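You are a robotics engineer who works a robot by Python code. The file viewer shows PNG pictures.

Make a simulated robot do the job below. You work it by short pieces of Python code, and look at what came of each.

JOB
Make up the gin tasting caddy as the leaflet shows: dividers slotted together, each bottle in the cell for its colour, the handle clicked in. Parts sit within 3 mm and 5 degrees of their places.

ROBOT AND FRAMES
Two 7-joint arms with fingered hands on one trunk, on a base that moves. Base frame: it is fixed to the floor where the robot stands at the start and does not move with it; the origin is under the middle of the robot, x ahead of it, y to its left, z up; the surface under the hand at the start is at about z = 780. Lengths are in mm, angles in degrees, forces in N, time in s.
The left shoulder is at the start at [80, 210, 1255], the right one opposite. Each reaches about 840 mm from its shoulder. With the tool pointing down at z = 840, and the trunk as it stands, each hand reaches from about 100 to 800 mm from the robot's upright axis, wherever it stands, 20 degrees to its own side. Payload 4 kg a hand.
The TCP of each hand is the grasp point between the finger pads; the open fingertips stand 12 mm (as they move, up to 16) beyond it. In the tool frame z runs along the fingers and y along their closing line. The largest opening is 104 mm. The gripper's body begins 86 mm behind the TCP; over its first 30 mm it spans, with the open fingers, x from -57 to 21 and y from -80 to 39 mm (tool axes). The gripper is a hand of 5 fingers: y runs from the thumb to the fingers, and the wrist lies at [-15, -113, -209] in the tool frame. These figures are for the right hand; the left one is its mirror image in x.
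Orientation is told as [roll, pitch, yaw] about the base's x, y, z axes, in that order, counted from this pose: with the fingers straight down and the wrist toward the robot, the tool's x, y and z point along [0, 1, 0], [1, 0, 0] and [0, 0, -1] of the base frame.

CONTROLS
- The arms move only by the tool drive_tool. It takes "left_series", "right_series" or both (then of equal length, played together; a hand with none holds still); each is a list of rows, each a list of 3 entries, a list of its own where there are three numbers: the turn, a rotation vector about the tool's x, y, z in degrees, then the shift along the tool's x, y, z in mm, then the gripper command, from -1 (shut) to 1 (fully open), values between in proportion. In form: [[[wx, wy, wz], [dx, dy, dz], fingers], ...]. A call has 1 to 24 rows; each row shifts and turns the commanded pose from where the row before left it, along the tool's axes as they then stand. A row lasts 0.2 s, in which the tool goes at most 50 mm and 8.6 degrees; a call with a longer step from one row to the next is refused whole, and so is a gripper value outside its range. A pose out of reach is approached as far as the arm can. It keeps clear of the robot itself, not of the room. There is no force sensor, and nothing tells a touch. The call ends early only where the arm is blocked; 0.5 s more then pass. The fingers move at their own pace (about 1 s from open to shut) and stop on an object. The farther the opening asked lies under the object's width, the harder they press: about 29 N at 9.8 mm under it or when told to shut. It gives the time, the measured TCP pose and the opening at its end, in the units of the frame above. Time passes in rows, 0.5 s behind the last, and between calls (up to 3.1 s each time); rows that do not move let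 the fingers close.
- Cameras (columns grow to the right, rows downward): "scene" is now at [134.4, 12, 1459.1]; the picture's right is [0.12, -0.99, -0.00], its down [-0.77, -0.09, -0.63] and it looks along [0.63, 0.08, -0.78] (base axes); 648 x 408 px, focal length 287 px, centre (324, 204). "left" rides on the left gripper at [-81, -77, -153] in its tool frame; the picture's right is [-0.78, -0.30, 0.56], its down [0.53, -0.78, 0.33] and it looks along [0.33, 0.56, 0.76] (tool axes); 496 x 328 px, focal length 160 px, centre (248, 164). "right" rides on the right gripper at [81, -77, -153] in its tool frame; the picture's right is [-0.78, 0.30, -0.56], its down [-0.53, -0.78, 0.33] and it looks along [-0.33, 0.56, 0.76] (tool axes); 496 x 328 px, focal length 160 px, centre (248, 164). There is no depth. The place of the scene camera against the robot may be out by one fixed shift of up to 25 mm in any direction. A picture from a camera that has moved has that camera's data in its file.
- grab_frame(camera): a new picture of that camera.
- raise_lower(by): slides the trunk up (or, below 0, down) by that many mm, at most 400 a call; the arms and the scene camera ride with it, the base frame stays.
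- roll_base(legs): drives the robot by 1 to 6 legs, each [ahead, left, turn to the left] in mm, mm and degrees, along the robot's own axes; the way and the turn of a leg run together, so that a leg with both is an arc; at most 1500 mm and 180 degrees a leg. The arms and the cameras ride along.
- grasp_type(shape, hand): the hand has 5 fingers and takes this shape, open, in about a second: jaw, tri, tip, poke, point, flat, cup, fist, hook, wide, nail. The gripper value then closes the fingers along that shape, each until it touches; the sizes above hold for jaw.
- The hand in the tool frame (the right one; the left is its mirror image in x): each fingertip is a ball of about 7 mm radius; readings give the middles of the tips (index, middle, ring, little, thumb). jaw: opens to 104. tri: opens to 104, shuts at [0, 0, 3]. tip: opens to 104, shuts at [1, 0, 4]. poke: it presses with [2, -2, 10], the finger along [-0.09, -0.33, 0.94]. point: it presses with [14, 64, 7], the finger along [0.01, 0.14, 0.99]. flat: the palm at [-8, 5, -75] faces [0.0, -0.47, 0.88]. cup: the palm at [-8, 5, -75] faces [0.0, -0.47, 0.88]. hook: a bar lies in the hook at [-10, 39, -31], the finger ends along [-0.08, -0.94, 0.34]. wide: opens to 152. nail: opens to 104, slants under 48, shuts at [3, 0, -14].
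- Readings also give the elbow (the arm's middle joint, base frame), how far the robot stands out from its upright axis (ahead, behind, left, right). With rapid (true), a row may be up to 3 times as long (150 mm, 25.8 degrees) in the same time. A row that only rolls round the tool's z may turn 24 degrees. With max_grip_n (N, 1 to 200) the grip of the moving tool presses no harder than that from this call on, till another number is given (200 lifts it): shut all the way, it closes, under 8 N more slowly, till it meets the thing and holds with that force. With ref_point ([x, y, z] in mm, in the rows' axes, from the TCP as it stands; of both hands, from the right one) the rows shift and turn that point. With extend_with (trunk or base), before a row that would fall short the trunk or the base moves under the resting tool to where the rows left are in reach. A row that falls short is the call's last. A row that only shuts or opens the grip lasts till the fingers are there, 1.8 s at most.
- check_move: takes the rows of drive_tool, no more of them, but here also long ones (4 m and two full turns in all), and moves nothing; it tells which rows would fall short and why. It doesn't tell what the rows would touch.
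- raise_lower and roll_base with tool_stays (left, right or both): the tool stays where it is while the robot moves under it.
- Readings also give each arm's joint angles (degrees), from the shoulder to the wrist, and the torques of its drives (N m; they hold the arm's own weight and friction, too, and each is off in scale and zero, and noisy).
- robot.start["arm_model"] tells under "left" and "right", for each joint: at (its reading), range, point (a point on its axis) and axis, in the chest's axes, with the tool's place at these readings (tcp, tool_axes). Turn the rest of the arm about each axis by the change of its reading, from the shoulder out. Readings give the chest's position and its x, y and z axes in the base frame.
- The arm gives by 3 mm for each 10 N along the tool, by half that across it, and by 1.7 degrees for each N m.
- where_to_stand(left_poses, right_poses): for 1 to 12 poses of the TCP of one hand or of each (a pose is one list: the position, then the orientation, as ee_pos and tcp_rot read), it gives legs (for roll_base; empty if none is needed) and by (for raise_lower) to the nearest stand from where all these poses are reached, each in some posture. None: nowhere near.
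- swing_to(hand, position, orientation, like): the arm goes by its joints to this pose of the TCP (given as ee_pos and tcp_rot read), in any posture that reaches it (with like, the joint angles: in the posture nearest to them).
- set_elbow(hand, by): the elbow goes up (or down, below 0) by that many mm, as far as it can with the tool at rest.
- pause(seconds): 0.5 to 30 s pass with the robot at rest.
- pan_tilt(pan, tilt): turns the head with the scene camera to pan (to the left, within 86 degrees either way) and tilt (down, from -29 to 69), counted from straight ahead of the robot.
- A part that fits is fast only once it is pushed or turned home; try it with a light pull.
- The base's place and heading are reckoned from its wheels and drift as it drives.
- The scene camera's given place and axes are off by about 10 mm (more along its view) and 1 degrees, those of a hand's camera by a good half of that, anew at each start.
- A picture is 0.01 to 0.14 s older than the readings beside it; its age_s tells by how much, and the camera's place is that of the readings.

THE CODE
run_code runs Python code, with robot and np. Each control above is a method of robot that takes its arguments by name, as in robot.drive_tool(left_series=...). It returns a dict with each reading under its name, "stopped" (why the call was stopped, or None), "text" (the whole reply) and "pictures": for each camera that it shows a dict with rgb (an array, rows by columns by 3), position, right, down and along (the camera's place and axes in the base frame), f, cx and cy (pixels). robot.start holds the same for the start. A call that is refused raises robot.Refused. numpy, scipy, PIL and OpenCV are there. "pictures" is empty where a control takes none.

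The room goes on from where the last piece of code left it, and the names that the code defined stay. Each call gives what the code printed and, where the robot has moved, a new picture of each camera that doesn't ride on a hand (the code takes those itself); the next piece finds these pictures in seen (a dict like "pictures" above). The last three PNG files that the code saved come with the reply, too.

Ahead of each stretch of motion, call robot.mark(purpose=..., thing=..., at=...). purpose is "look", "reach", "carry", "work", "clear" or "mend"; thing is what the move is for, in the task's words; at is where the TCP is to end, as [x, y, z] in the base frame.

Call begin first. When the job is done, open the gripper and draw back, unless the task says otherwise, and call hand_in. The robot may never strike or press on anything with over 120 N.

Request:
begin()

```text
The code runs in /workdir/runs/start0.
clock: 0.0
left_ee_pos: [432.2, 213.2, 1035.2]
left_tcp_rot: [0.0, 0.0, 0.1]
left_opening: 103.7
left_shape: jaw
left_fingertips: [[-6.8, 58.0, 3.2], [11.5, 59.2, 4.0], [27.7, 60.2, -0.3], [42.7, 57.2, -19.2], [0.0, -59.3, 1.9]]
left_joint angles: [5.0, 24.6, -0.6, 126.3, 3.1, -113.9, -2.1]
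left_joint torques: [-0.07, 5.19, -0.51, 3.06, 0.06, 0.52, -0.01]
left_elbow: [189.9, 217.8, 974.2]
right_ee_pos: [545.6, -261.6, 1027.2]
right_tcp_rot: [0.1, 0.0, 0.0]
right_opening: 103.5
right_shape: jaw
right_fingertips: [[6.7, 57.7, 2.9], [-10.8, 58.8, 4.1], [-28.1, 58.8, 0.3], [-42.5, 57.0, -19.2], [-0.2, -59.3, 2.3]]
right_joint angles: [9.5, 37.3, 1.5, 99.7, 5.8, -100.4, -8.0]
right_joint torques: [-0.1, 11.48, -0.73, 7.39, 0.12, 1.08, 0.05]
right_elbow: [242.9, -237.6, 1002.5]
trunk travel left (down, up): [-630.0, 210.0]
robot x, y, heading: [-1.0, 1.6, -0.1]
stands out: [622.0, 270.0, 280.0, 323.0]
chest position: [2.6, -0.4, 1254.9]
chest axes: [[1.0, 0.0, -0.0024], [0.0, 1.0, 0.0001], [0.0024, -0.0001, 1.0]]
head pan, tilt: [6.9, 50.8]
at 0 s; pictures: scene
```

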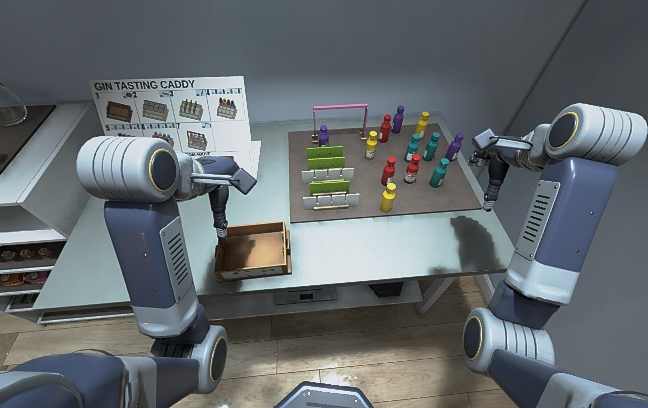

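```python
from PIL import Image
import numpy as np, cv2, json
print(robot.start.keys())
print(robot.start['arm_model'])
P={}
for c in ['scene','left','right']:
    r=robot.grab_frame(camera=c)
    print(r['text'])
    P[c]=r['pictures'][c]
    print({k:v for k,v in P[c].items() if k!='rgb'})
def save(p,name,s=3,box=None):
    im=Image.fromarray(p['rgb'] if isinstance(p,dict) else p)
    if box: im=im.crop(box)
    im=im.resize((int(im.width*s),int(im.height*s)),Image.LANCZOS); im.save(name)
save(P['scene'],'s0.png',3)
save(P['left'],'l0.png',3)
save(P['right'],'r0.png',3)
```

```text
dict_keys(['stopped', 'text', 'clock', 'left_ee_pos', 'left_tcp_rot', 'left_opening', 'left_shape', 'left_fingertips', 'left_joint angles', 'left_joint torques', 'left_elbow', 'right_ee_pos', 'right_tcp_rot', 'right_opening', 'right_shape', 'right_fingertips', 'right_joint angles', 'right_joint torques', 'right_elbow', 'trunk travel left (down, up)', 'robot x, y, heading', 'stands out', 'chest position', 'chest axes', 'head pan, tilt', 'pictures', 'arm_model'])
{'left': {'at': [4.98, 24.65, -0.6, 126.31, 3.14, -113.92, -2.12], 'range': [[-107.0, 107.0], [-66.0, 124.0], [-147.0, 147.0], [2.0, 147.0], [-164.0, 164.0], [-115.0, 115.0], [-172.0, 172.0]], 'point': [[76.8, 210.2, 70.3], [76.9, 210.1, 0.3], [114.5, 213.4, -81.4], [184.1, 219.6, -280.5], [213.0, 221.5, -186.8], [311.4, 228.4, -8.2], [353.7, 228.3, -64.0]], 'axis': [[-0.0024, 0.0001, 1.0], [0.0867, -0.9962, 0.0003], [-0.4176, -0.0361, 0.9079], [0.0773, -0.997, -0.0041], [-0.4822, -0.0338, -0.8754], [0.0293, -0.9993, 0.0225], [-0.6049, 0.0002, 0.7963]], 'slides': [False, False, False, False, False, False, False], 'tcp': [425.6, 213.3, -217.0], 'tool_axes': [[0.0001, 1.0, -0.0001], [1.0, -0.0001, 0.0038], [0.0038, -0.0001, -1.0]]}, 'right':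 {'at': [9.54, 37.3, 1.47, 99.68, 5.85, -100.39, -8.02], 'range': [[-107.0, 107.0], [-66.0, 124.0], [-147.0, 147.0], [2.0, 147.0], [-164.0, 164.0], [-115.0, 115.0], [-172.0, 172.0]], 'point': [[76.8, -209.8, 70.3], [76.9, -209.9, 0.3], [130.9, -218.9, -71.2], [241.2, -236.9, -250.1], [290.8, -247.6, -166.1], [426.8, -275.7, -16.7], [469.1, -275.7, -72.4]], 'axis': [[0.0024, -0.0001, -1.0], [-0.1657, -0.9862, -0.0003], [0.5995, -0.1005, -0.794], [-0.1858, -0.9825, -0.0159], [0.6666, -0.1379, 0.7326], [-0.1112, -0.9901, -0.0851], [0.6048, 0.0005, -0.7964]], 'slides': [False, False, False, False, False, False, False], 'tcp': [541.0, -260.6, -225.5], 'tool_axes': [[0.0001, 1.0, 0.0008], [1.0, -0.0001, 0.0038], [0.0038, 0.0008, -1.0]]}}
taken
{'position': array([ 134.4,   12. , 1459.1]), 'right': array([ 1.204e-01, -9.927e-01, -4.000e-04]), 'down': array([-0.771 , -0.0933, -0.63  ]), 'along': array([ 0.6253,  0.0762, -0.7766]), 'f': 286.6, 'cx': 324.0, 'cy': 204.0, 'age_s': 0.035}
taken
{'position': array([ 354.1,  132.7, 1188.6]), 'right': array([-0.2968, -0.7757, -0.557 ]), 'down': array([-0.7769,  0.5352, -0.3316]), 'along': array([ 0.5553,  0.3342, -0.7615]), 'f': 160.0, 'cx': 248.0, 'cy': 164.0, 'age_s': 0.019}
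taken
{'position': array([ 470.2, -179.5, 1179.2]), 'right': array([ 0.2964, -0.7765,  0.556 ]), 'down': array([-0.7779, -0.5341, -0.3311]), 'along': array([ 0.5541, -0.3344, -0.7623]), 'f': 160.0, 'cx': 248.0, 'cy': 164.0, 'age_s': 0.031}
at 0 s; pictures: s0.png, l0.png, r0.png
```

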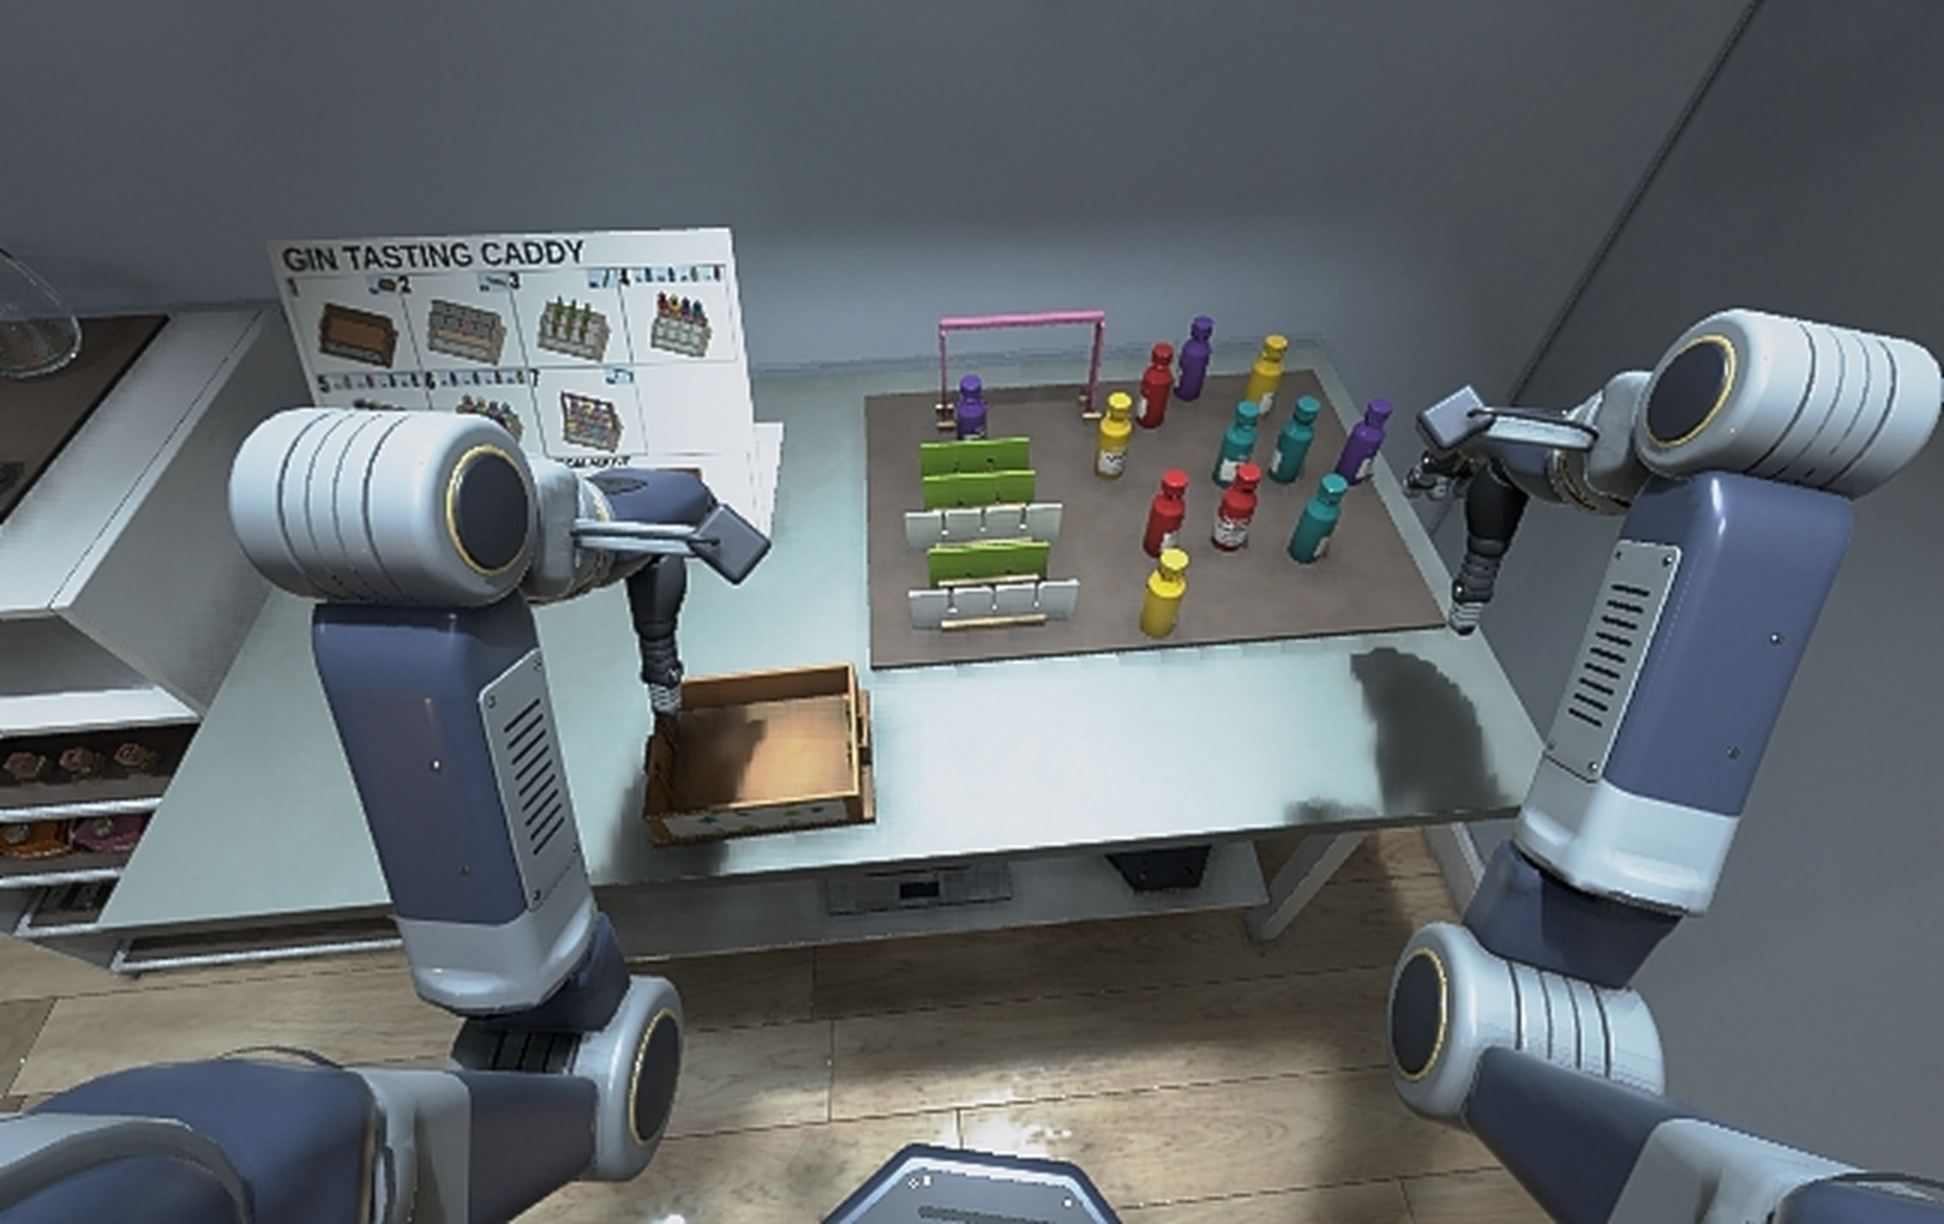

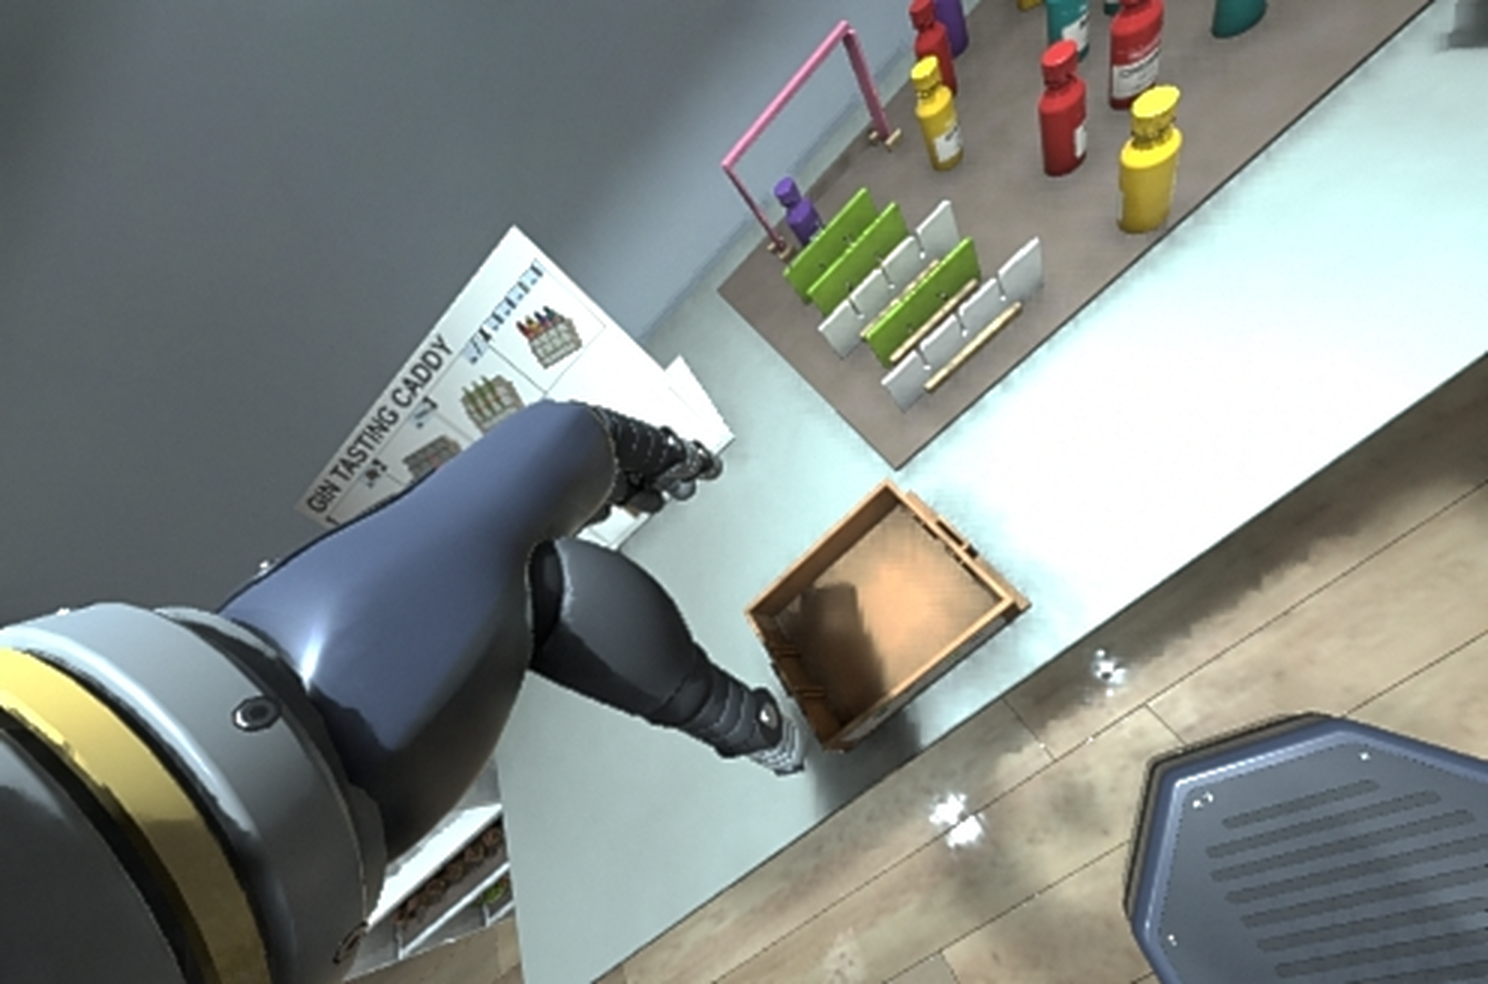

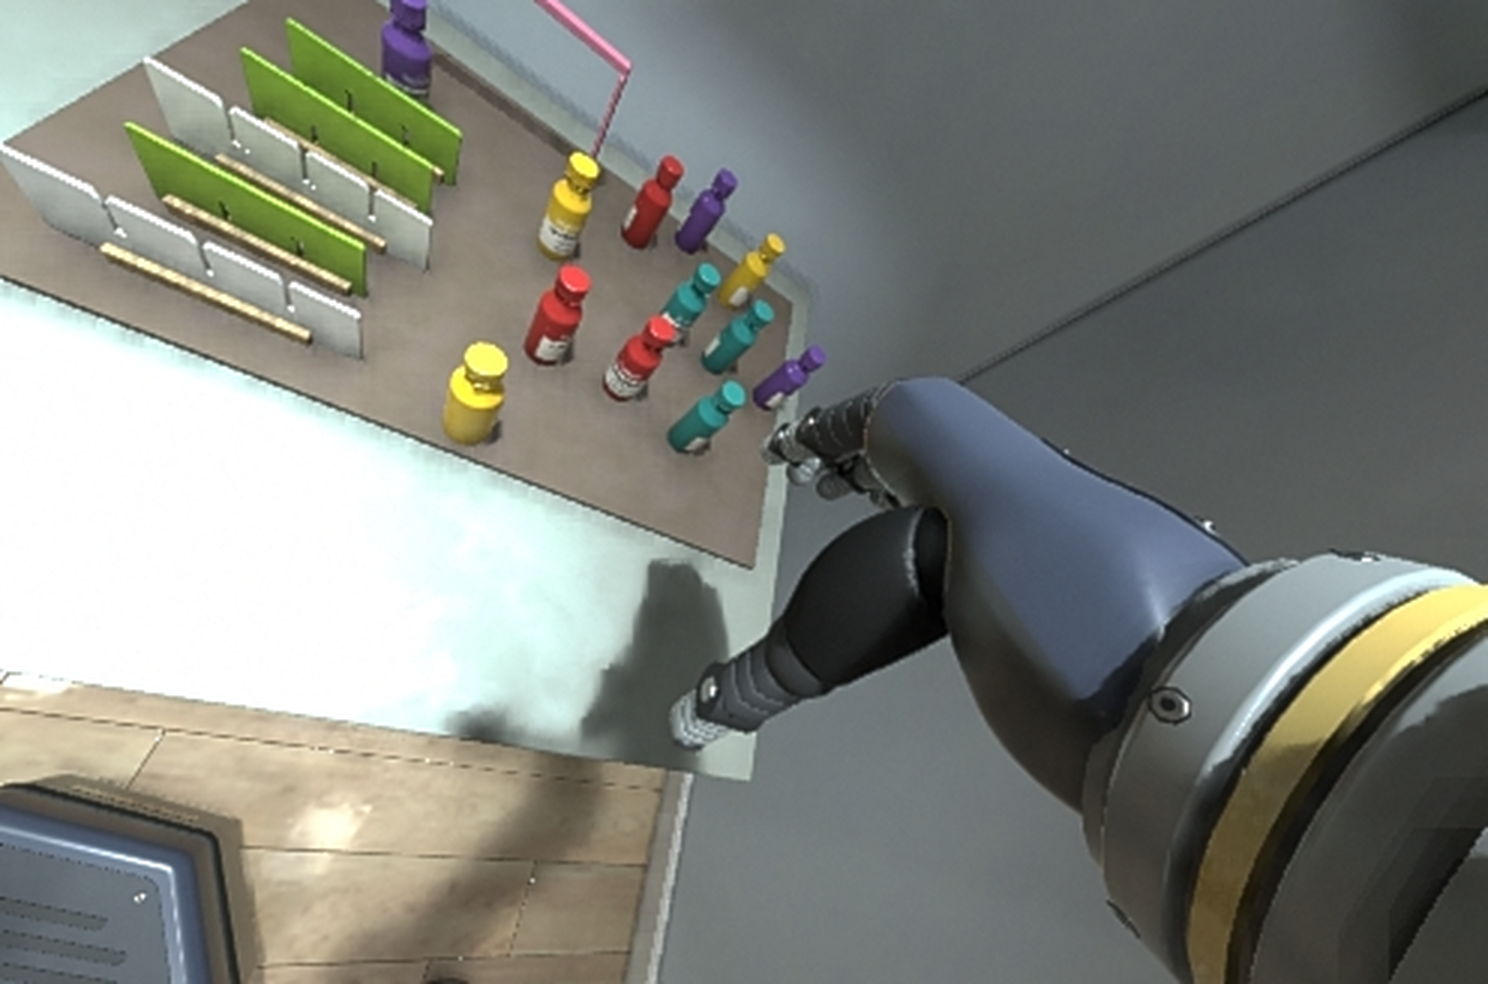

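```python
def grab(c,n=6):
    ims=[]
    for i in range(n):
        p=robot.grab_frame(camera=c)['pictures'][c]; ims.append(p['rgb'].astype(np.float32))
    p=dict(p); p['rgb']=np.clip(np.mean(ims,0)+0.5,0,255).astype(np.uint8); return p
S0=grab('scene',8);L0=grab('left',8);R0=grab('right',8)
save(S0,'a.png',9,(80,68,270,185))
save(S0,'b.png',9,(200,95,400,290))
save(L0,'c.png',8,(230,40,380,260))
```

```text
at 0 s; pictures: a.png, b.png, c.png
```

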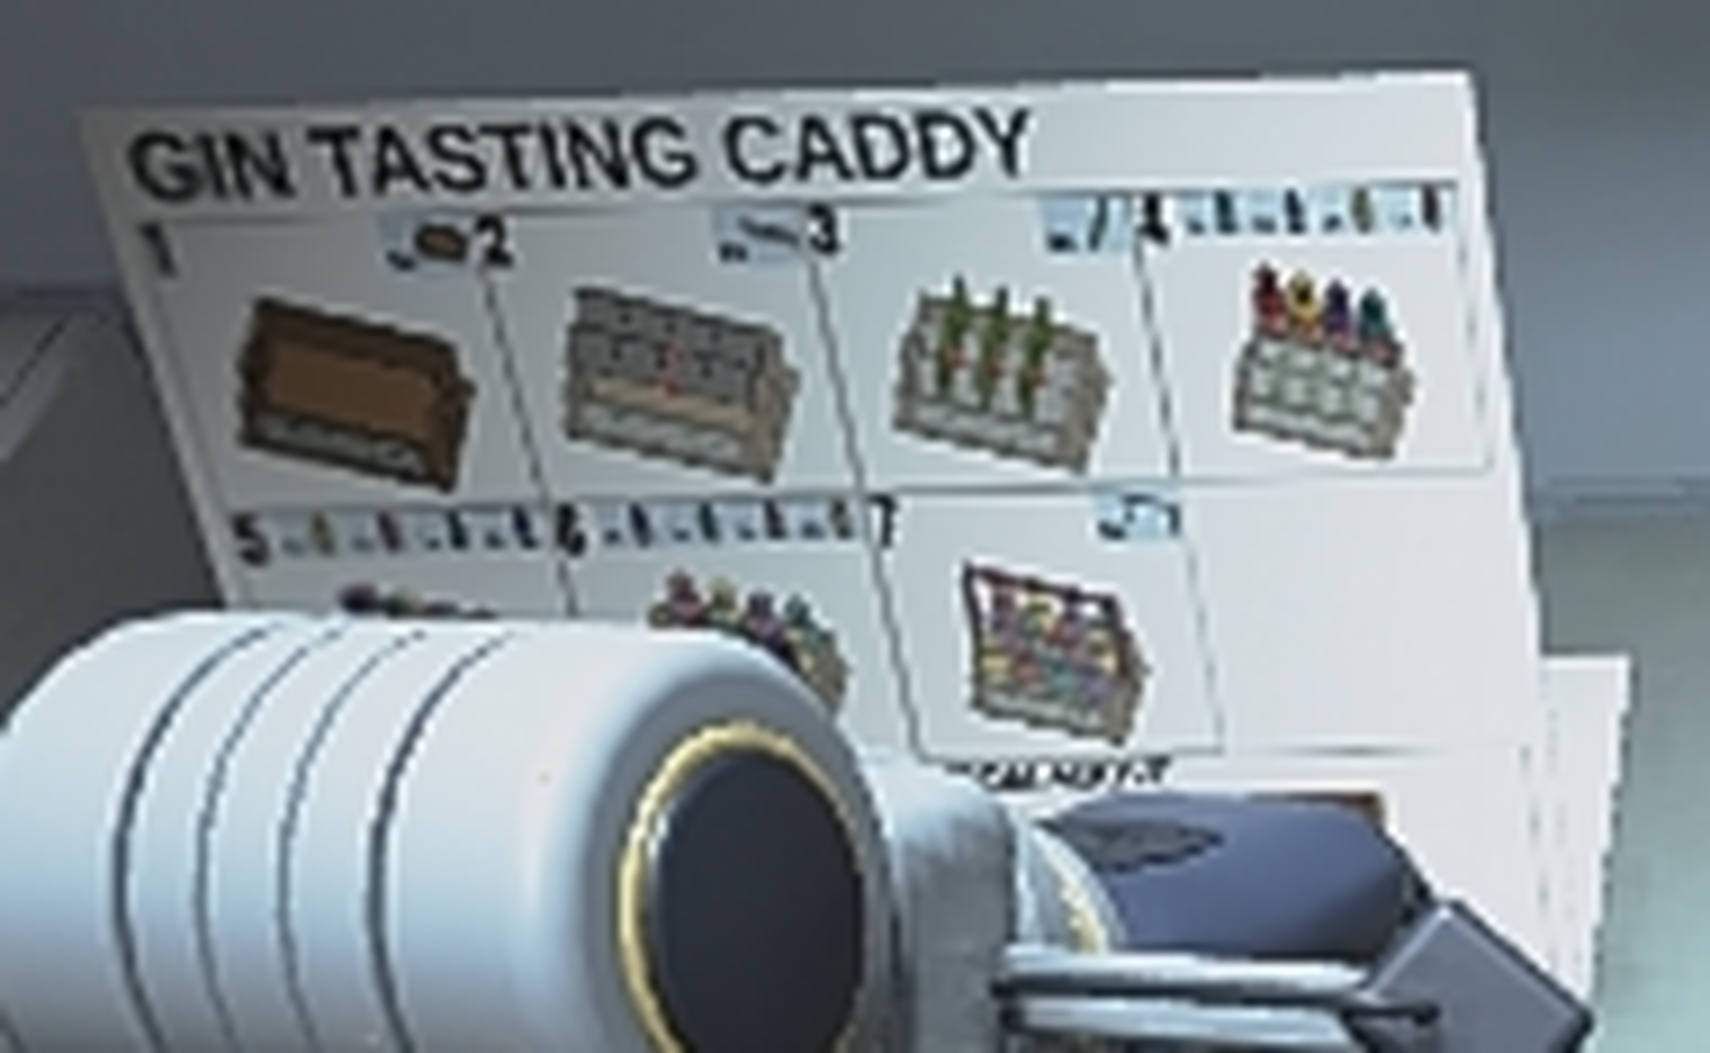

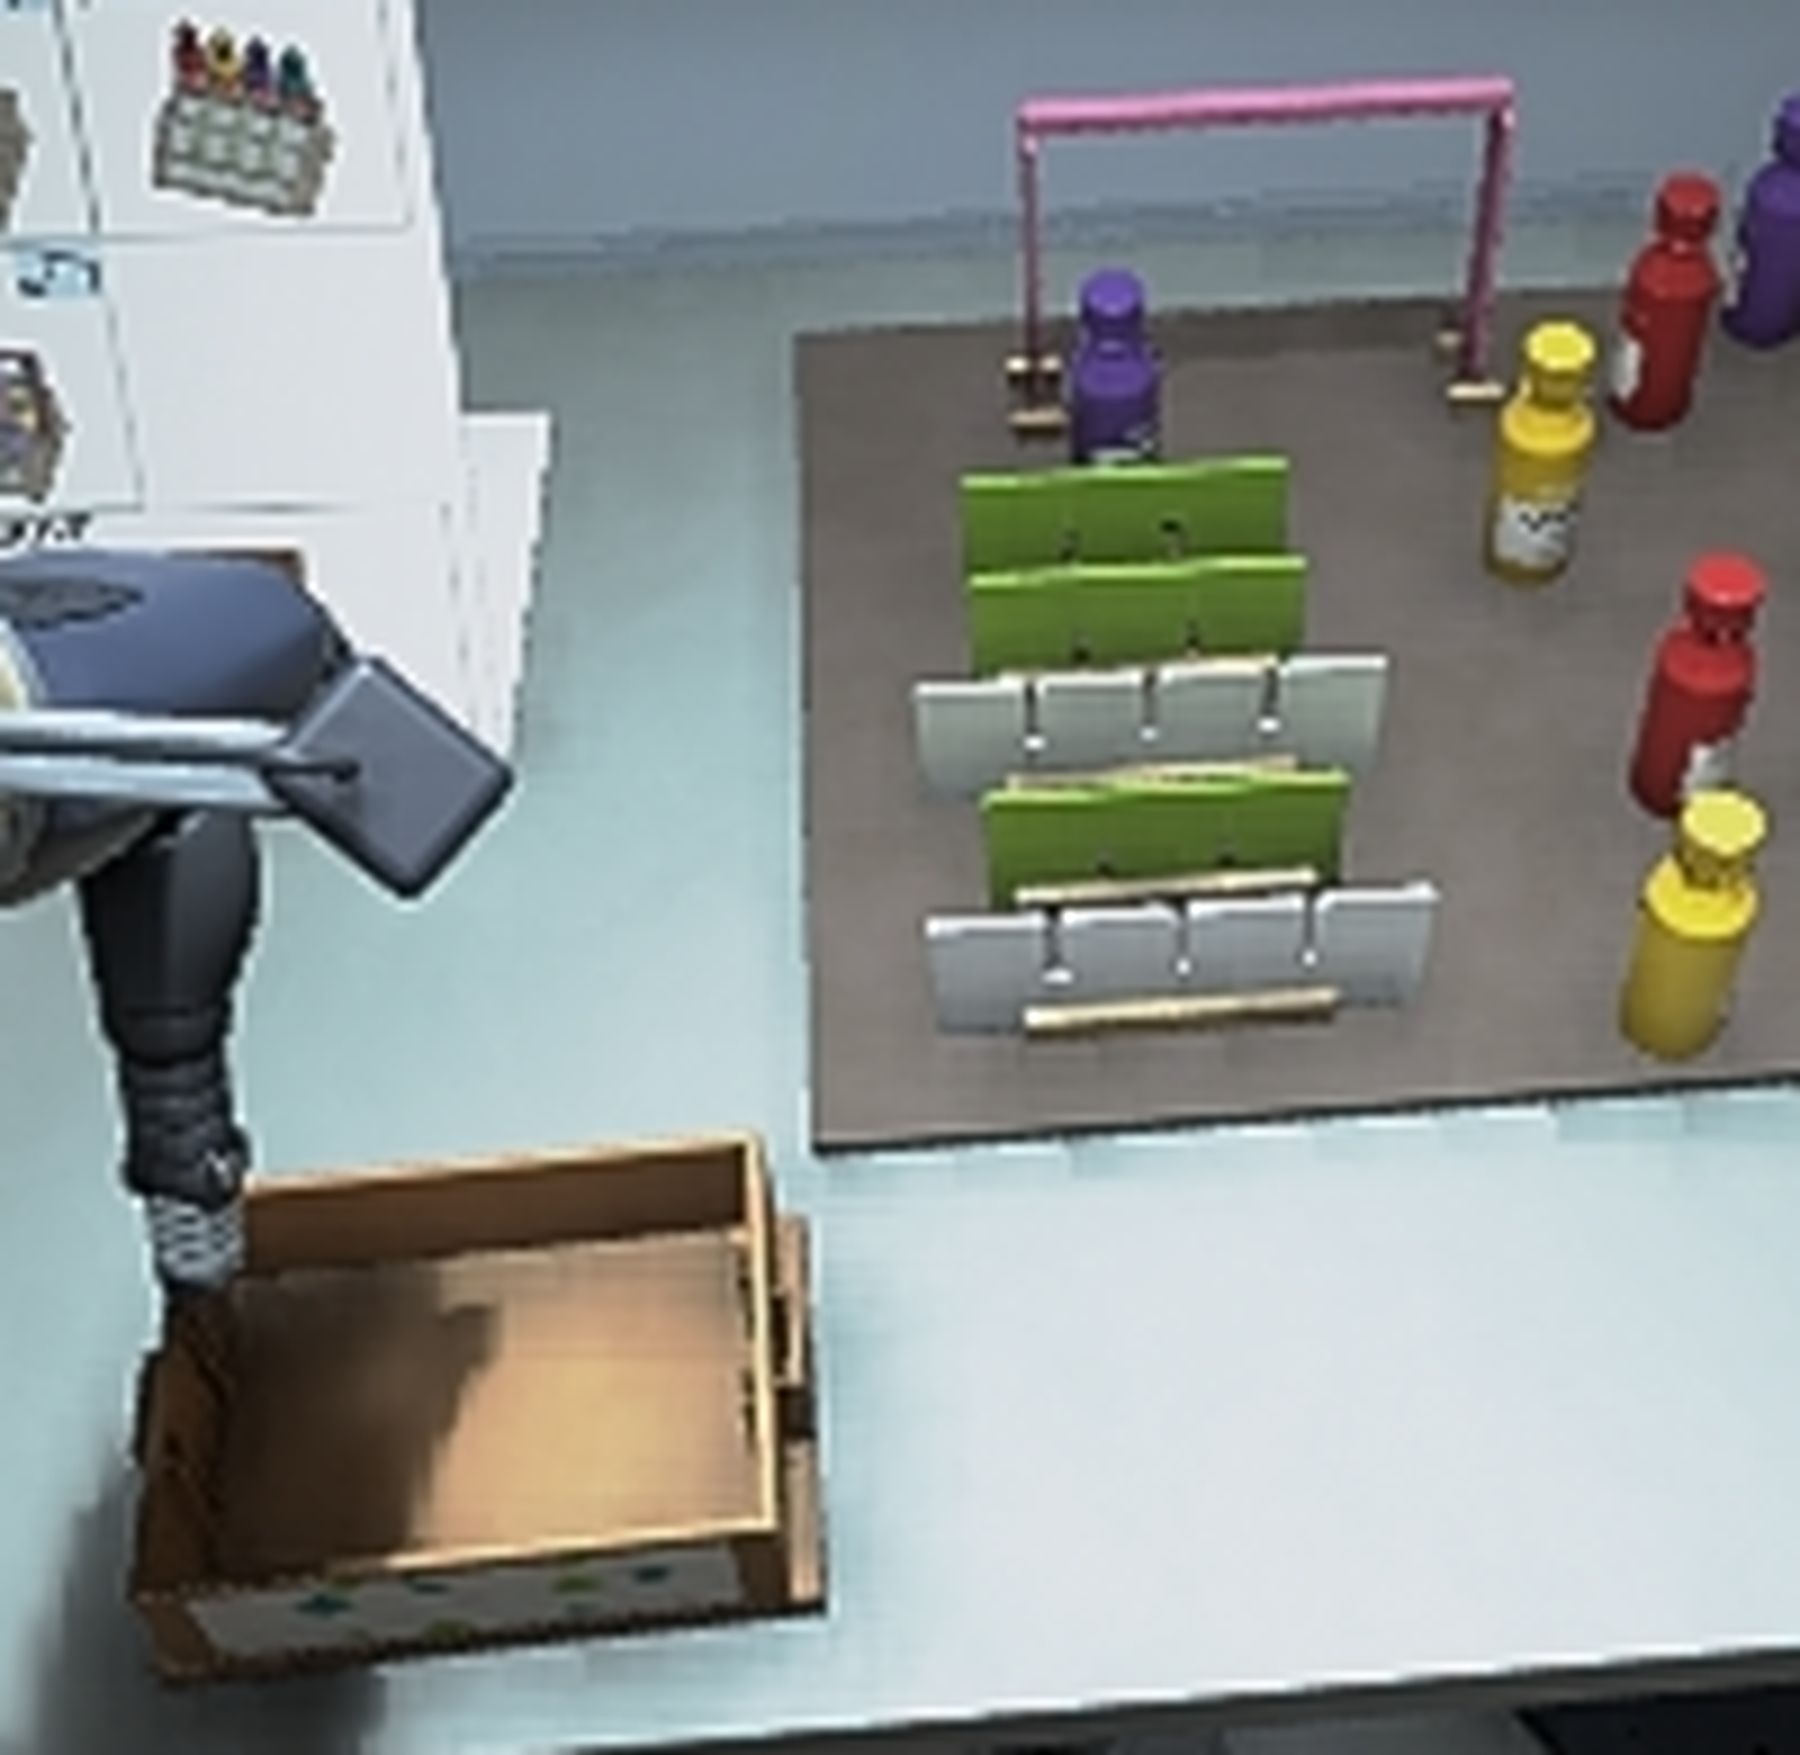

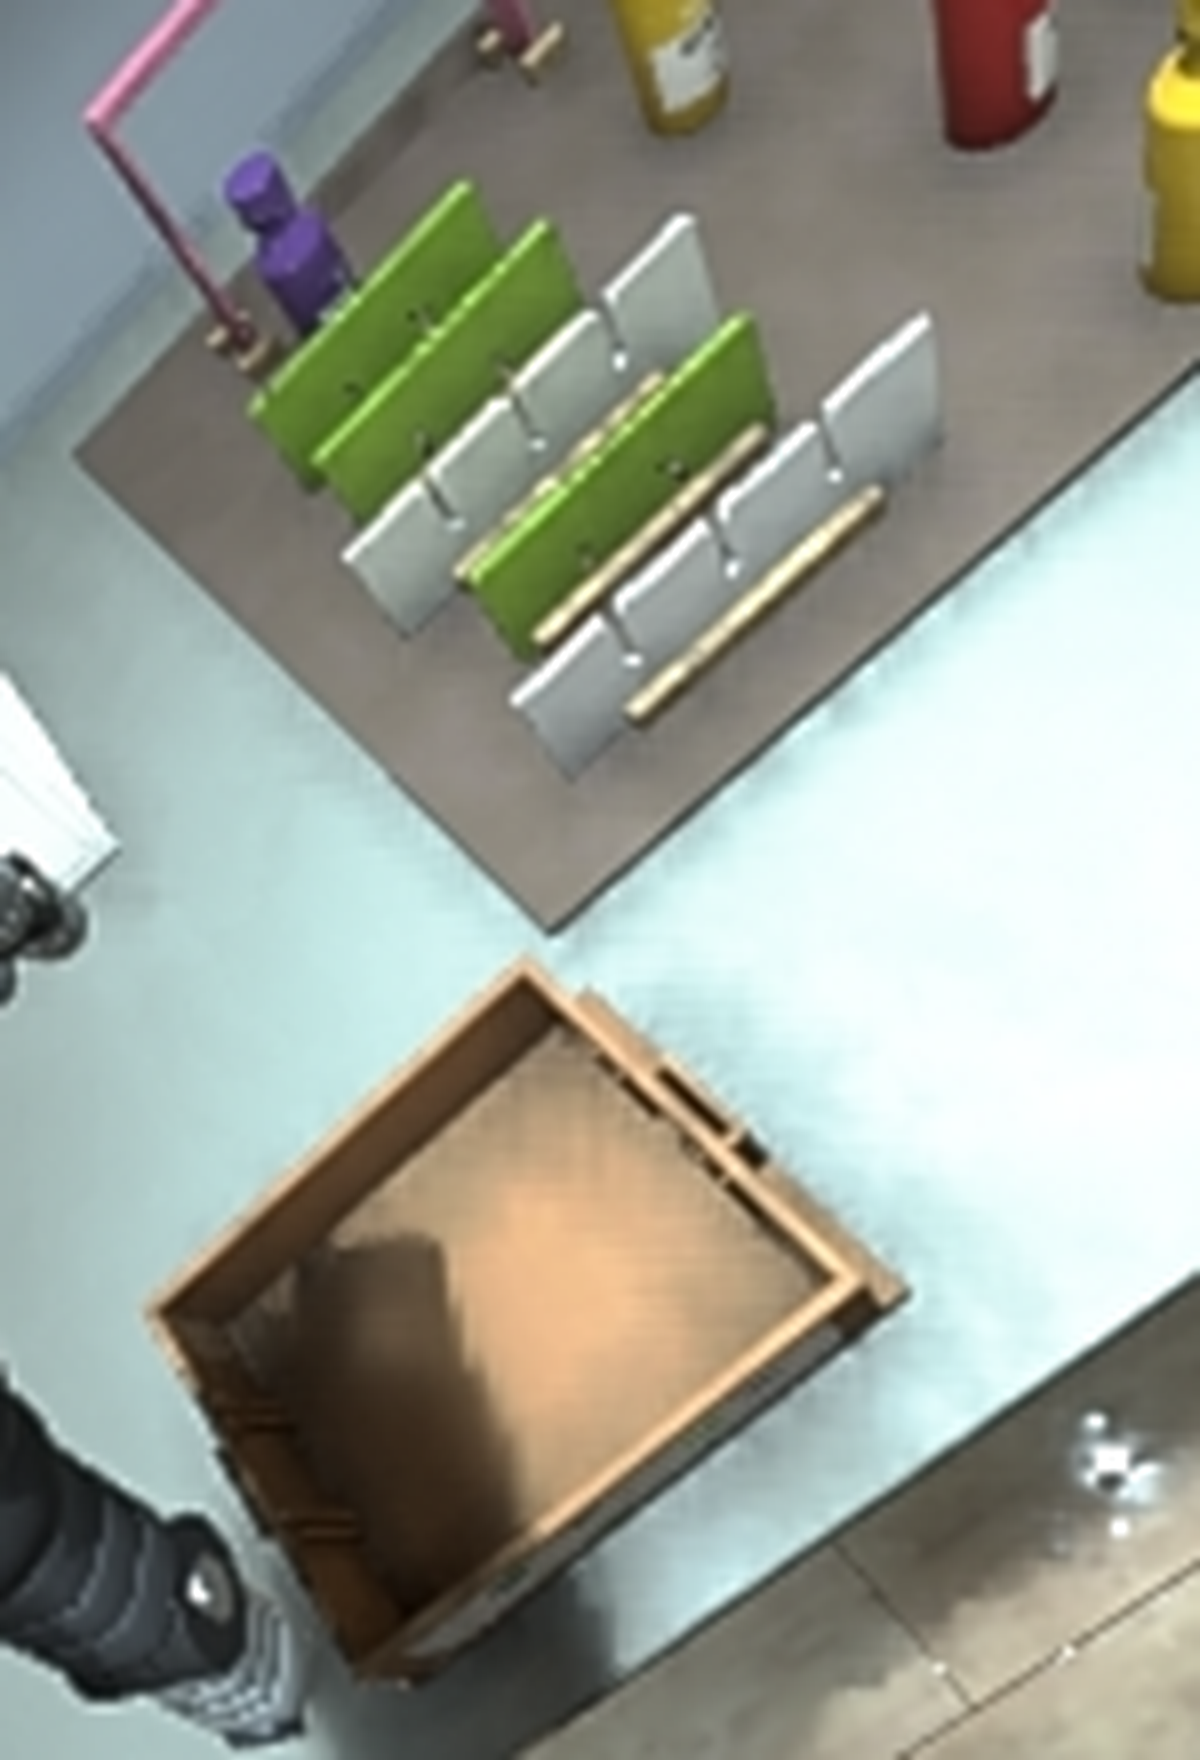

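```python
from scipy.spatial.transform import Rotation as Rot
np.set_printoptions(precision=1,suppress=True,linewidth=150)
def ray(p,u,v):
    d=p['along']+p['right']*(u-p['cx'])/p['f']+p['down']*(v-p['cy'])/p['f']; return np.array(p['position'],float),d/np.linalg.norm(d)
def onz(p,u,v,z):
    o,d=ray(p,u,v); return o+d*(z-o[2])/d[2]
def proj(p,X):
    X=np.atleast_2d(np.array(X,float))-p['position']; z=X@p['along']
    return np.stack([p['cx']+p['f']*(X@p['right'])/z,p['cy']+p['f']*(X@p['down'])/z],1)
def tri(*obs):
    A=np.zeros((3,3));b=np.zeros(3);rs=[]
    for p,u,v in obs:
        o,d=ray(p,u,v);M=np.eye(3)-np.outer(d,d);A+=M;b+=M@o;rs.append((o,M))
    X=np.linalg.solve(A,b);return X,[round(float(np.linalg.norm(M@(X-o))),1) for o,M in rs]
def sb(x,y): return (S0,200+x/9,95+y/9)
def lc(x,y): return (L0,230+x/8,40+y/8)
def r3(x,y): return (R0,x/3,y/3)
def l3(x,y): return (L0,x/3,y/3)
def s3(x,y): return (S0,x/3,y/3)
print('mat NL',tri(sb(812,1145),lc(552,932)))
print('mat FL',tri(sb(797,337),lc(76,455)))
print('mat NR',tri(s3(1446,628),r3(752,568)))
print('crate FR top',tri(sb(757,1132),lc(527,958)))
print('crate NR top',tri(sb(775,1528),lc(862,1278)))
print('crate NL top',tri(sb(135,1592),lc(365,1675)))
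print('white1 L top',tri(sb(928,925),lc(513,700),r3(4,146)))
print('white1 R top',tri(sb(1437,888),lc(928,316),r3(360,315)))
print('white2 L top',tri(sb(916,690),lc(345,555),r3(147,60)))
print('white2 R top',tri(sb(1387,660),lc(688,215),r3(432,222)))
print('g1 L',tri(sb(985,798),lc(473,577),r3(126,126)))
print('g1 R',tri(sb(1348,775),lc(748,316),r3(363,245)))
print('g2 L',tri(sb(970,580),lc(314,461),r3(243,50)))
print('g2 R',tri(sb(1305,560),lc(546,222),r3(433,168)))
print('g3 L',tri(sb(962,483),lc(251,408),r3(288,21)))
print('g3 R',tri(sb(1287,461),lc(468,183),r3(460,132)))
print('handle L',tri(sb(1025,115),lc(93,120)))
print('handle R',tri(sb(1507,88),l3(845,25),r3(628,68)))
print('yellow cap',tri(sb(1722,820),l3(1155,102),r3(486,358)))
print('leaflet TR',tri(s3(731,228),l3(514,226)))
print('leaflet TL',tri(s3(268,240),l3(296,503)))
print('leaflet base',tri(s3(783,423),l3(680,357)))
```

```text
mat NL (array([526.7, 149. , 879.5]), [7.2, 7.2])
mat FL (array([1053.1,  258.5,  738.4]), [13.3, 13.3])
mat NR (array([ 631.9, -337.4,  880.3]), [2.1, 2.1])
crate FR top (array([500.9, 154. , 921.7]), [6.5, 6.5])
crate NR top (array([413.5, 134. , 884.5]), [4.3, 4.3])
crate NL top (array([380.5, 277.9, 884.1]), [2.0, 2.0])
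white1 L top (array([632.9, 129.5, 840.5]), [12.0, 10.2, 2.3])
white1 R top (array([659.5, -26.7, 844.8]), [14.8, 11.4, 4.0])
white2 L top (array([733.7, 149.8, 840.3]), [12.8, 9.5, 3.3])
white2 R top (array([762.4,  -6.9, 841.8]), [15.1, 11.2, 4.0])
g1 L (array([683.4, 118.1, 843.7]), [13.6, 10.0, 3.8])
g1 R (array([706.1,   3.8, 843.7]), [14.5, 12.1, 2.6])
g2 L (array([789.8, 140.5, 838.8]), [13.7, 10.5, 3.2])
g2 R (array([812. ,  24.1, 838.7]), [15.4, 11.0, 4.4])
g3 L (array([841.3, 150.6, 838.5]), [13.7, 10.1, 3.8])
g3 R (array([862.1,  34. , 840.3]), [15.9, 12.5, 3.4])
handle L (array([983.1, 141.5, 903.7]), [12.2, 12.2])
handle R (array([989.7, -35.7, 916.5]), [17.2, 12.9, 5.0])
yellow cap (array([ 656. , -106.9,  890.6]), [14.6, 11.1, 4.3])
leaflet TR (array([ 959. ,  356.6, 1022.5]), [4.2, 4.2])
leaflet TL (array([ 858.9,  795.4, 1034.5]), [0.5, 0.5])
leaflet base (array([1143.2,  418.4,  616.8]), [8.4, 8.4])
at 0 s; pictures: none, as the robot has not moved
```

```python
print('white1 L top',tri(lc(513,700),r3(4,146)))
print('white1 R top',tri(lc(928,316),r3(360,315)))
print('white2 L top',tri(lc(345,555),r3(147,60)))
print('white2 R top',tri(lc(688,215),r3(432,222)))
print('g3 L',tri(lc(251,408),r3(288,21)))
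print('g3 R',tri(lc(468,183),r3(460,132)))
print('handle R',tri(l3(845,25),r3(628,68)))
print('yellow cap',tri(l3(1155,102),r3(486,358)))
for n,(x,y) in dict(edgeL=(100,930),edgeM=(900,862),edgeR=(1520,806),farR=(1320,345),farM=(760,378)).items(): print(n,onz(*s3(x,y),780))
print('leg',onz(*s3(1262,938),0))
for z in (100,200,300): print('shelf',z,onz(*s3(640,955),z),onz(*s3(1265,905),z),'base',onz(*s3(915,1147),z),onz(*s3(1075,1163),z))
print('base front', tri(s3(915,1147),l3(1160,765)), tri(s3(1075,1163),l3(1335,715)))
save(S0,'a.png',6,(190,250,520,408))
save(S0,'b.png',10,(340,95,490,225))
save(R0,'c.png',8,(130,40,290,170))
```

```text
white1 L top (array([630.1, 128.9, 834.3]), [4.2, 4.2])
white1 R top (array([657. , -28.4, 835.9]), [3.9, 3.9])
white2 L top (array([729.1, 147.6, 836.3]), [3.1, 3.1])
white2 R top (array([757.9,  -9.3, 836.1]), [3.7, 3.7])
g3 L (array([833.5, 146.8, 836.5]), [3.0, 3.0])
g3 R (array([854. ,  30.8, 837.3]), [4.4, 4.4])
handle R (array([972.7, -39.8, 916.3]), [2.9, 2.9])
yellow cap (array([ 653.6, -109.8,  882.3]), [3.6, 3.6])
edgeL [281.1 717.5 780. ]
edgeM [411.1 105.5 780. ]
edgeR [ 524.6 -414.8  780. ]
farR [1201.9 -334.6  780. ]
farM [1038.4  400.8  780. ]
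leg [ 671.1 -410.4    0. ]
shelf 100 [493.1 570.4 100. ] [ 687.7 -390.9  100. ] base [294.4 109.6 100. ] [ 302.1 -106.   100. ]
shelf 200 [466.7 529.3 200. ] [ 647.  -361.2  200. ] base [282.6 102.5 200. ] [289.7 -97.3 200. ]
shelf 300 [440.3 488.3 300. ] [ 606.2 -331.6  300. ] base [270.9  95.3 300. ] [277.4 -88.7 300. ]
base front (array([268. , 103.7, 295. ]), [8.8, 8.8]) (array([267.9, -76.8, 328.4]), [11.0, 11.0])
at 0 s; pictures: a.png, b.png, c.png
```

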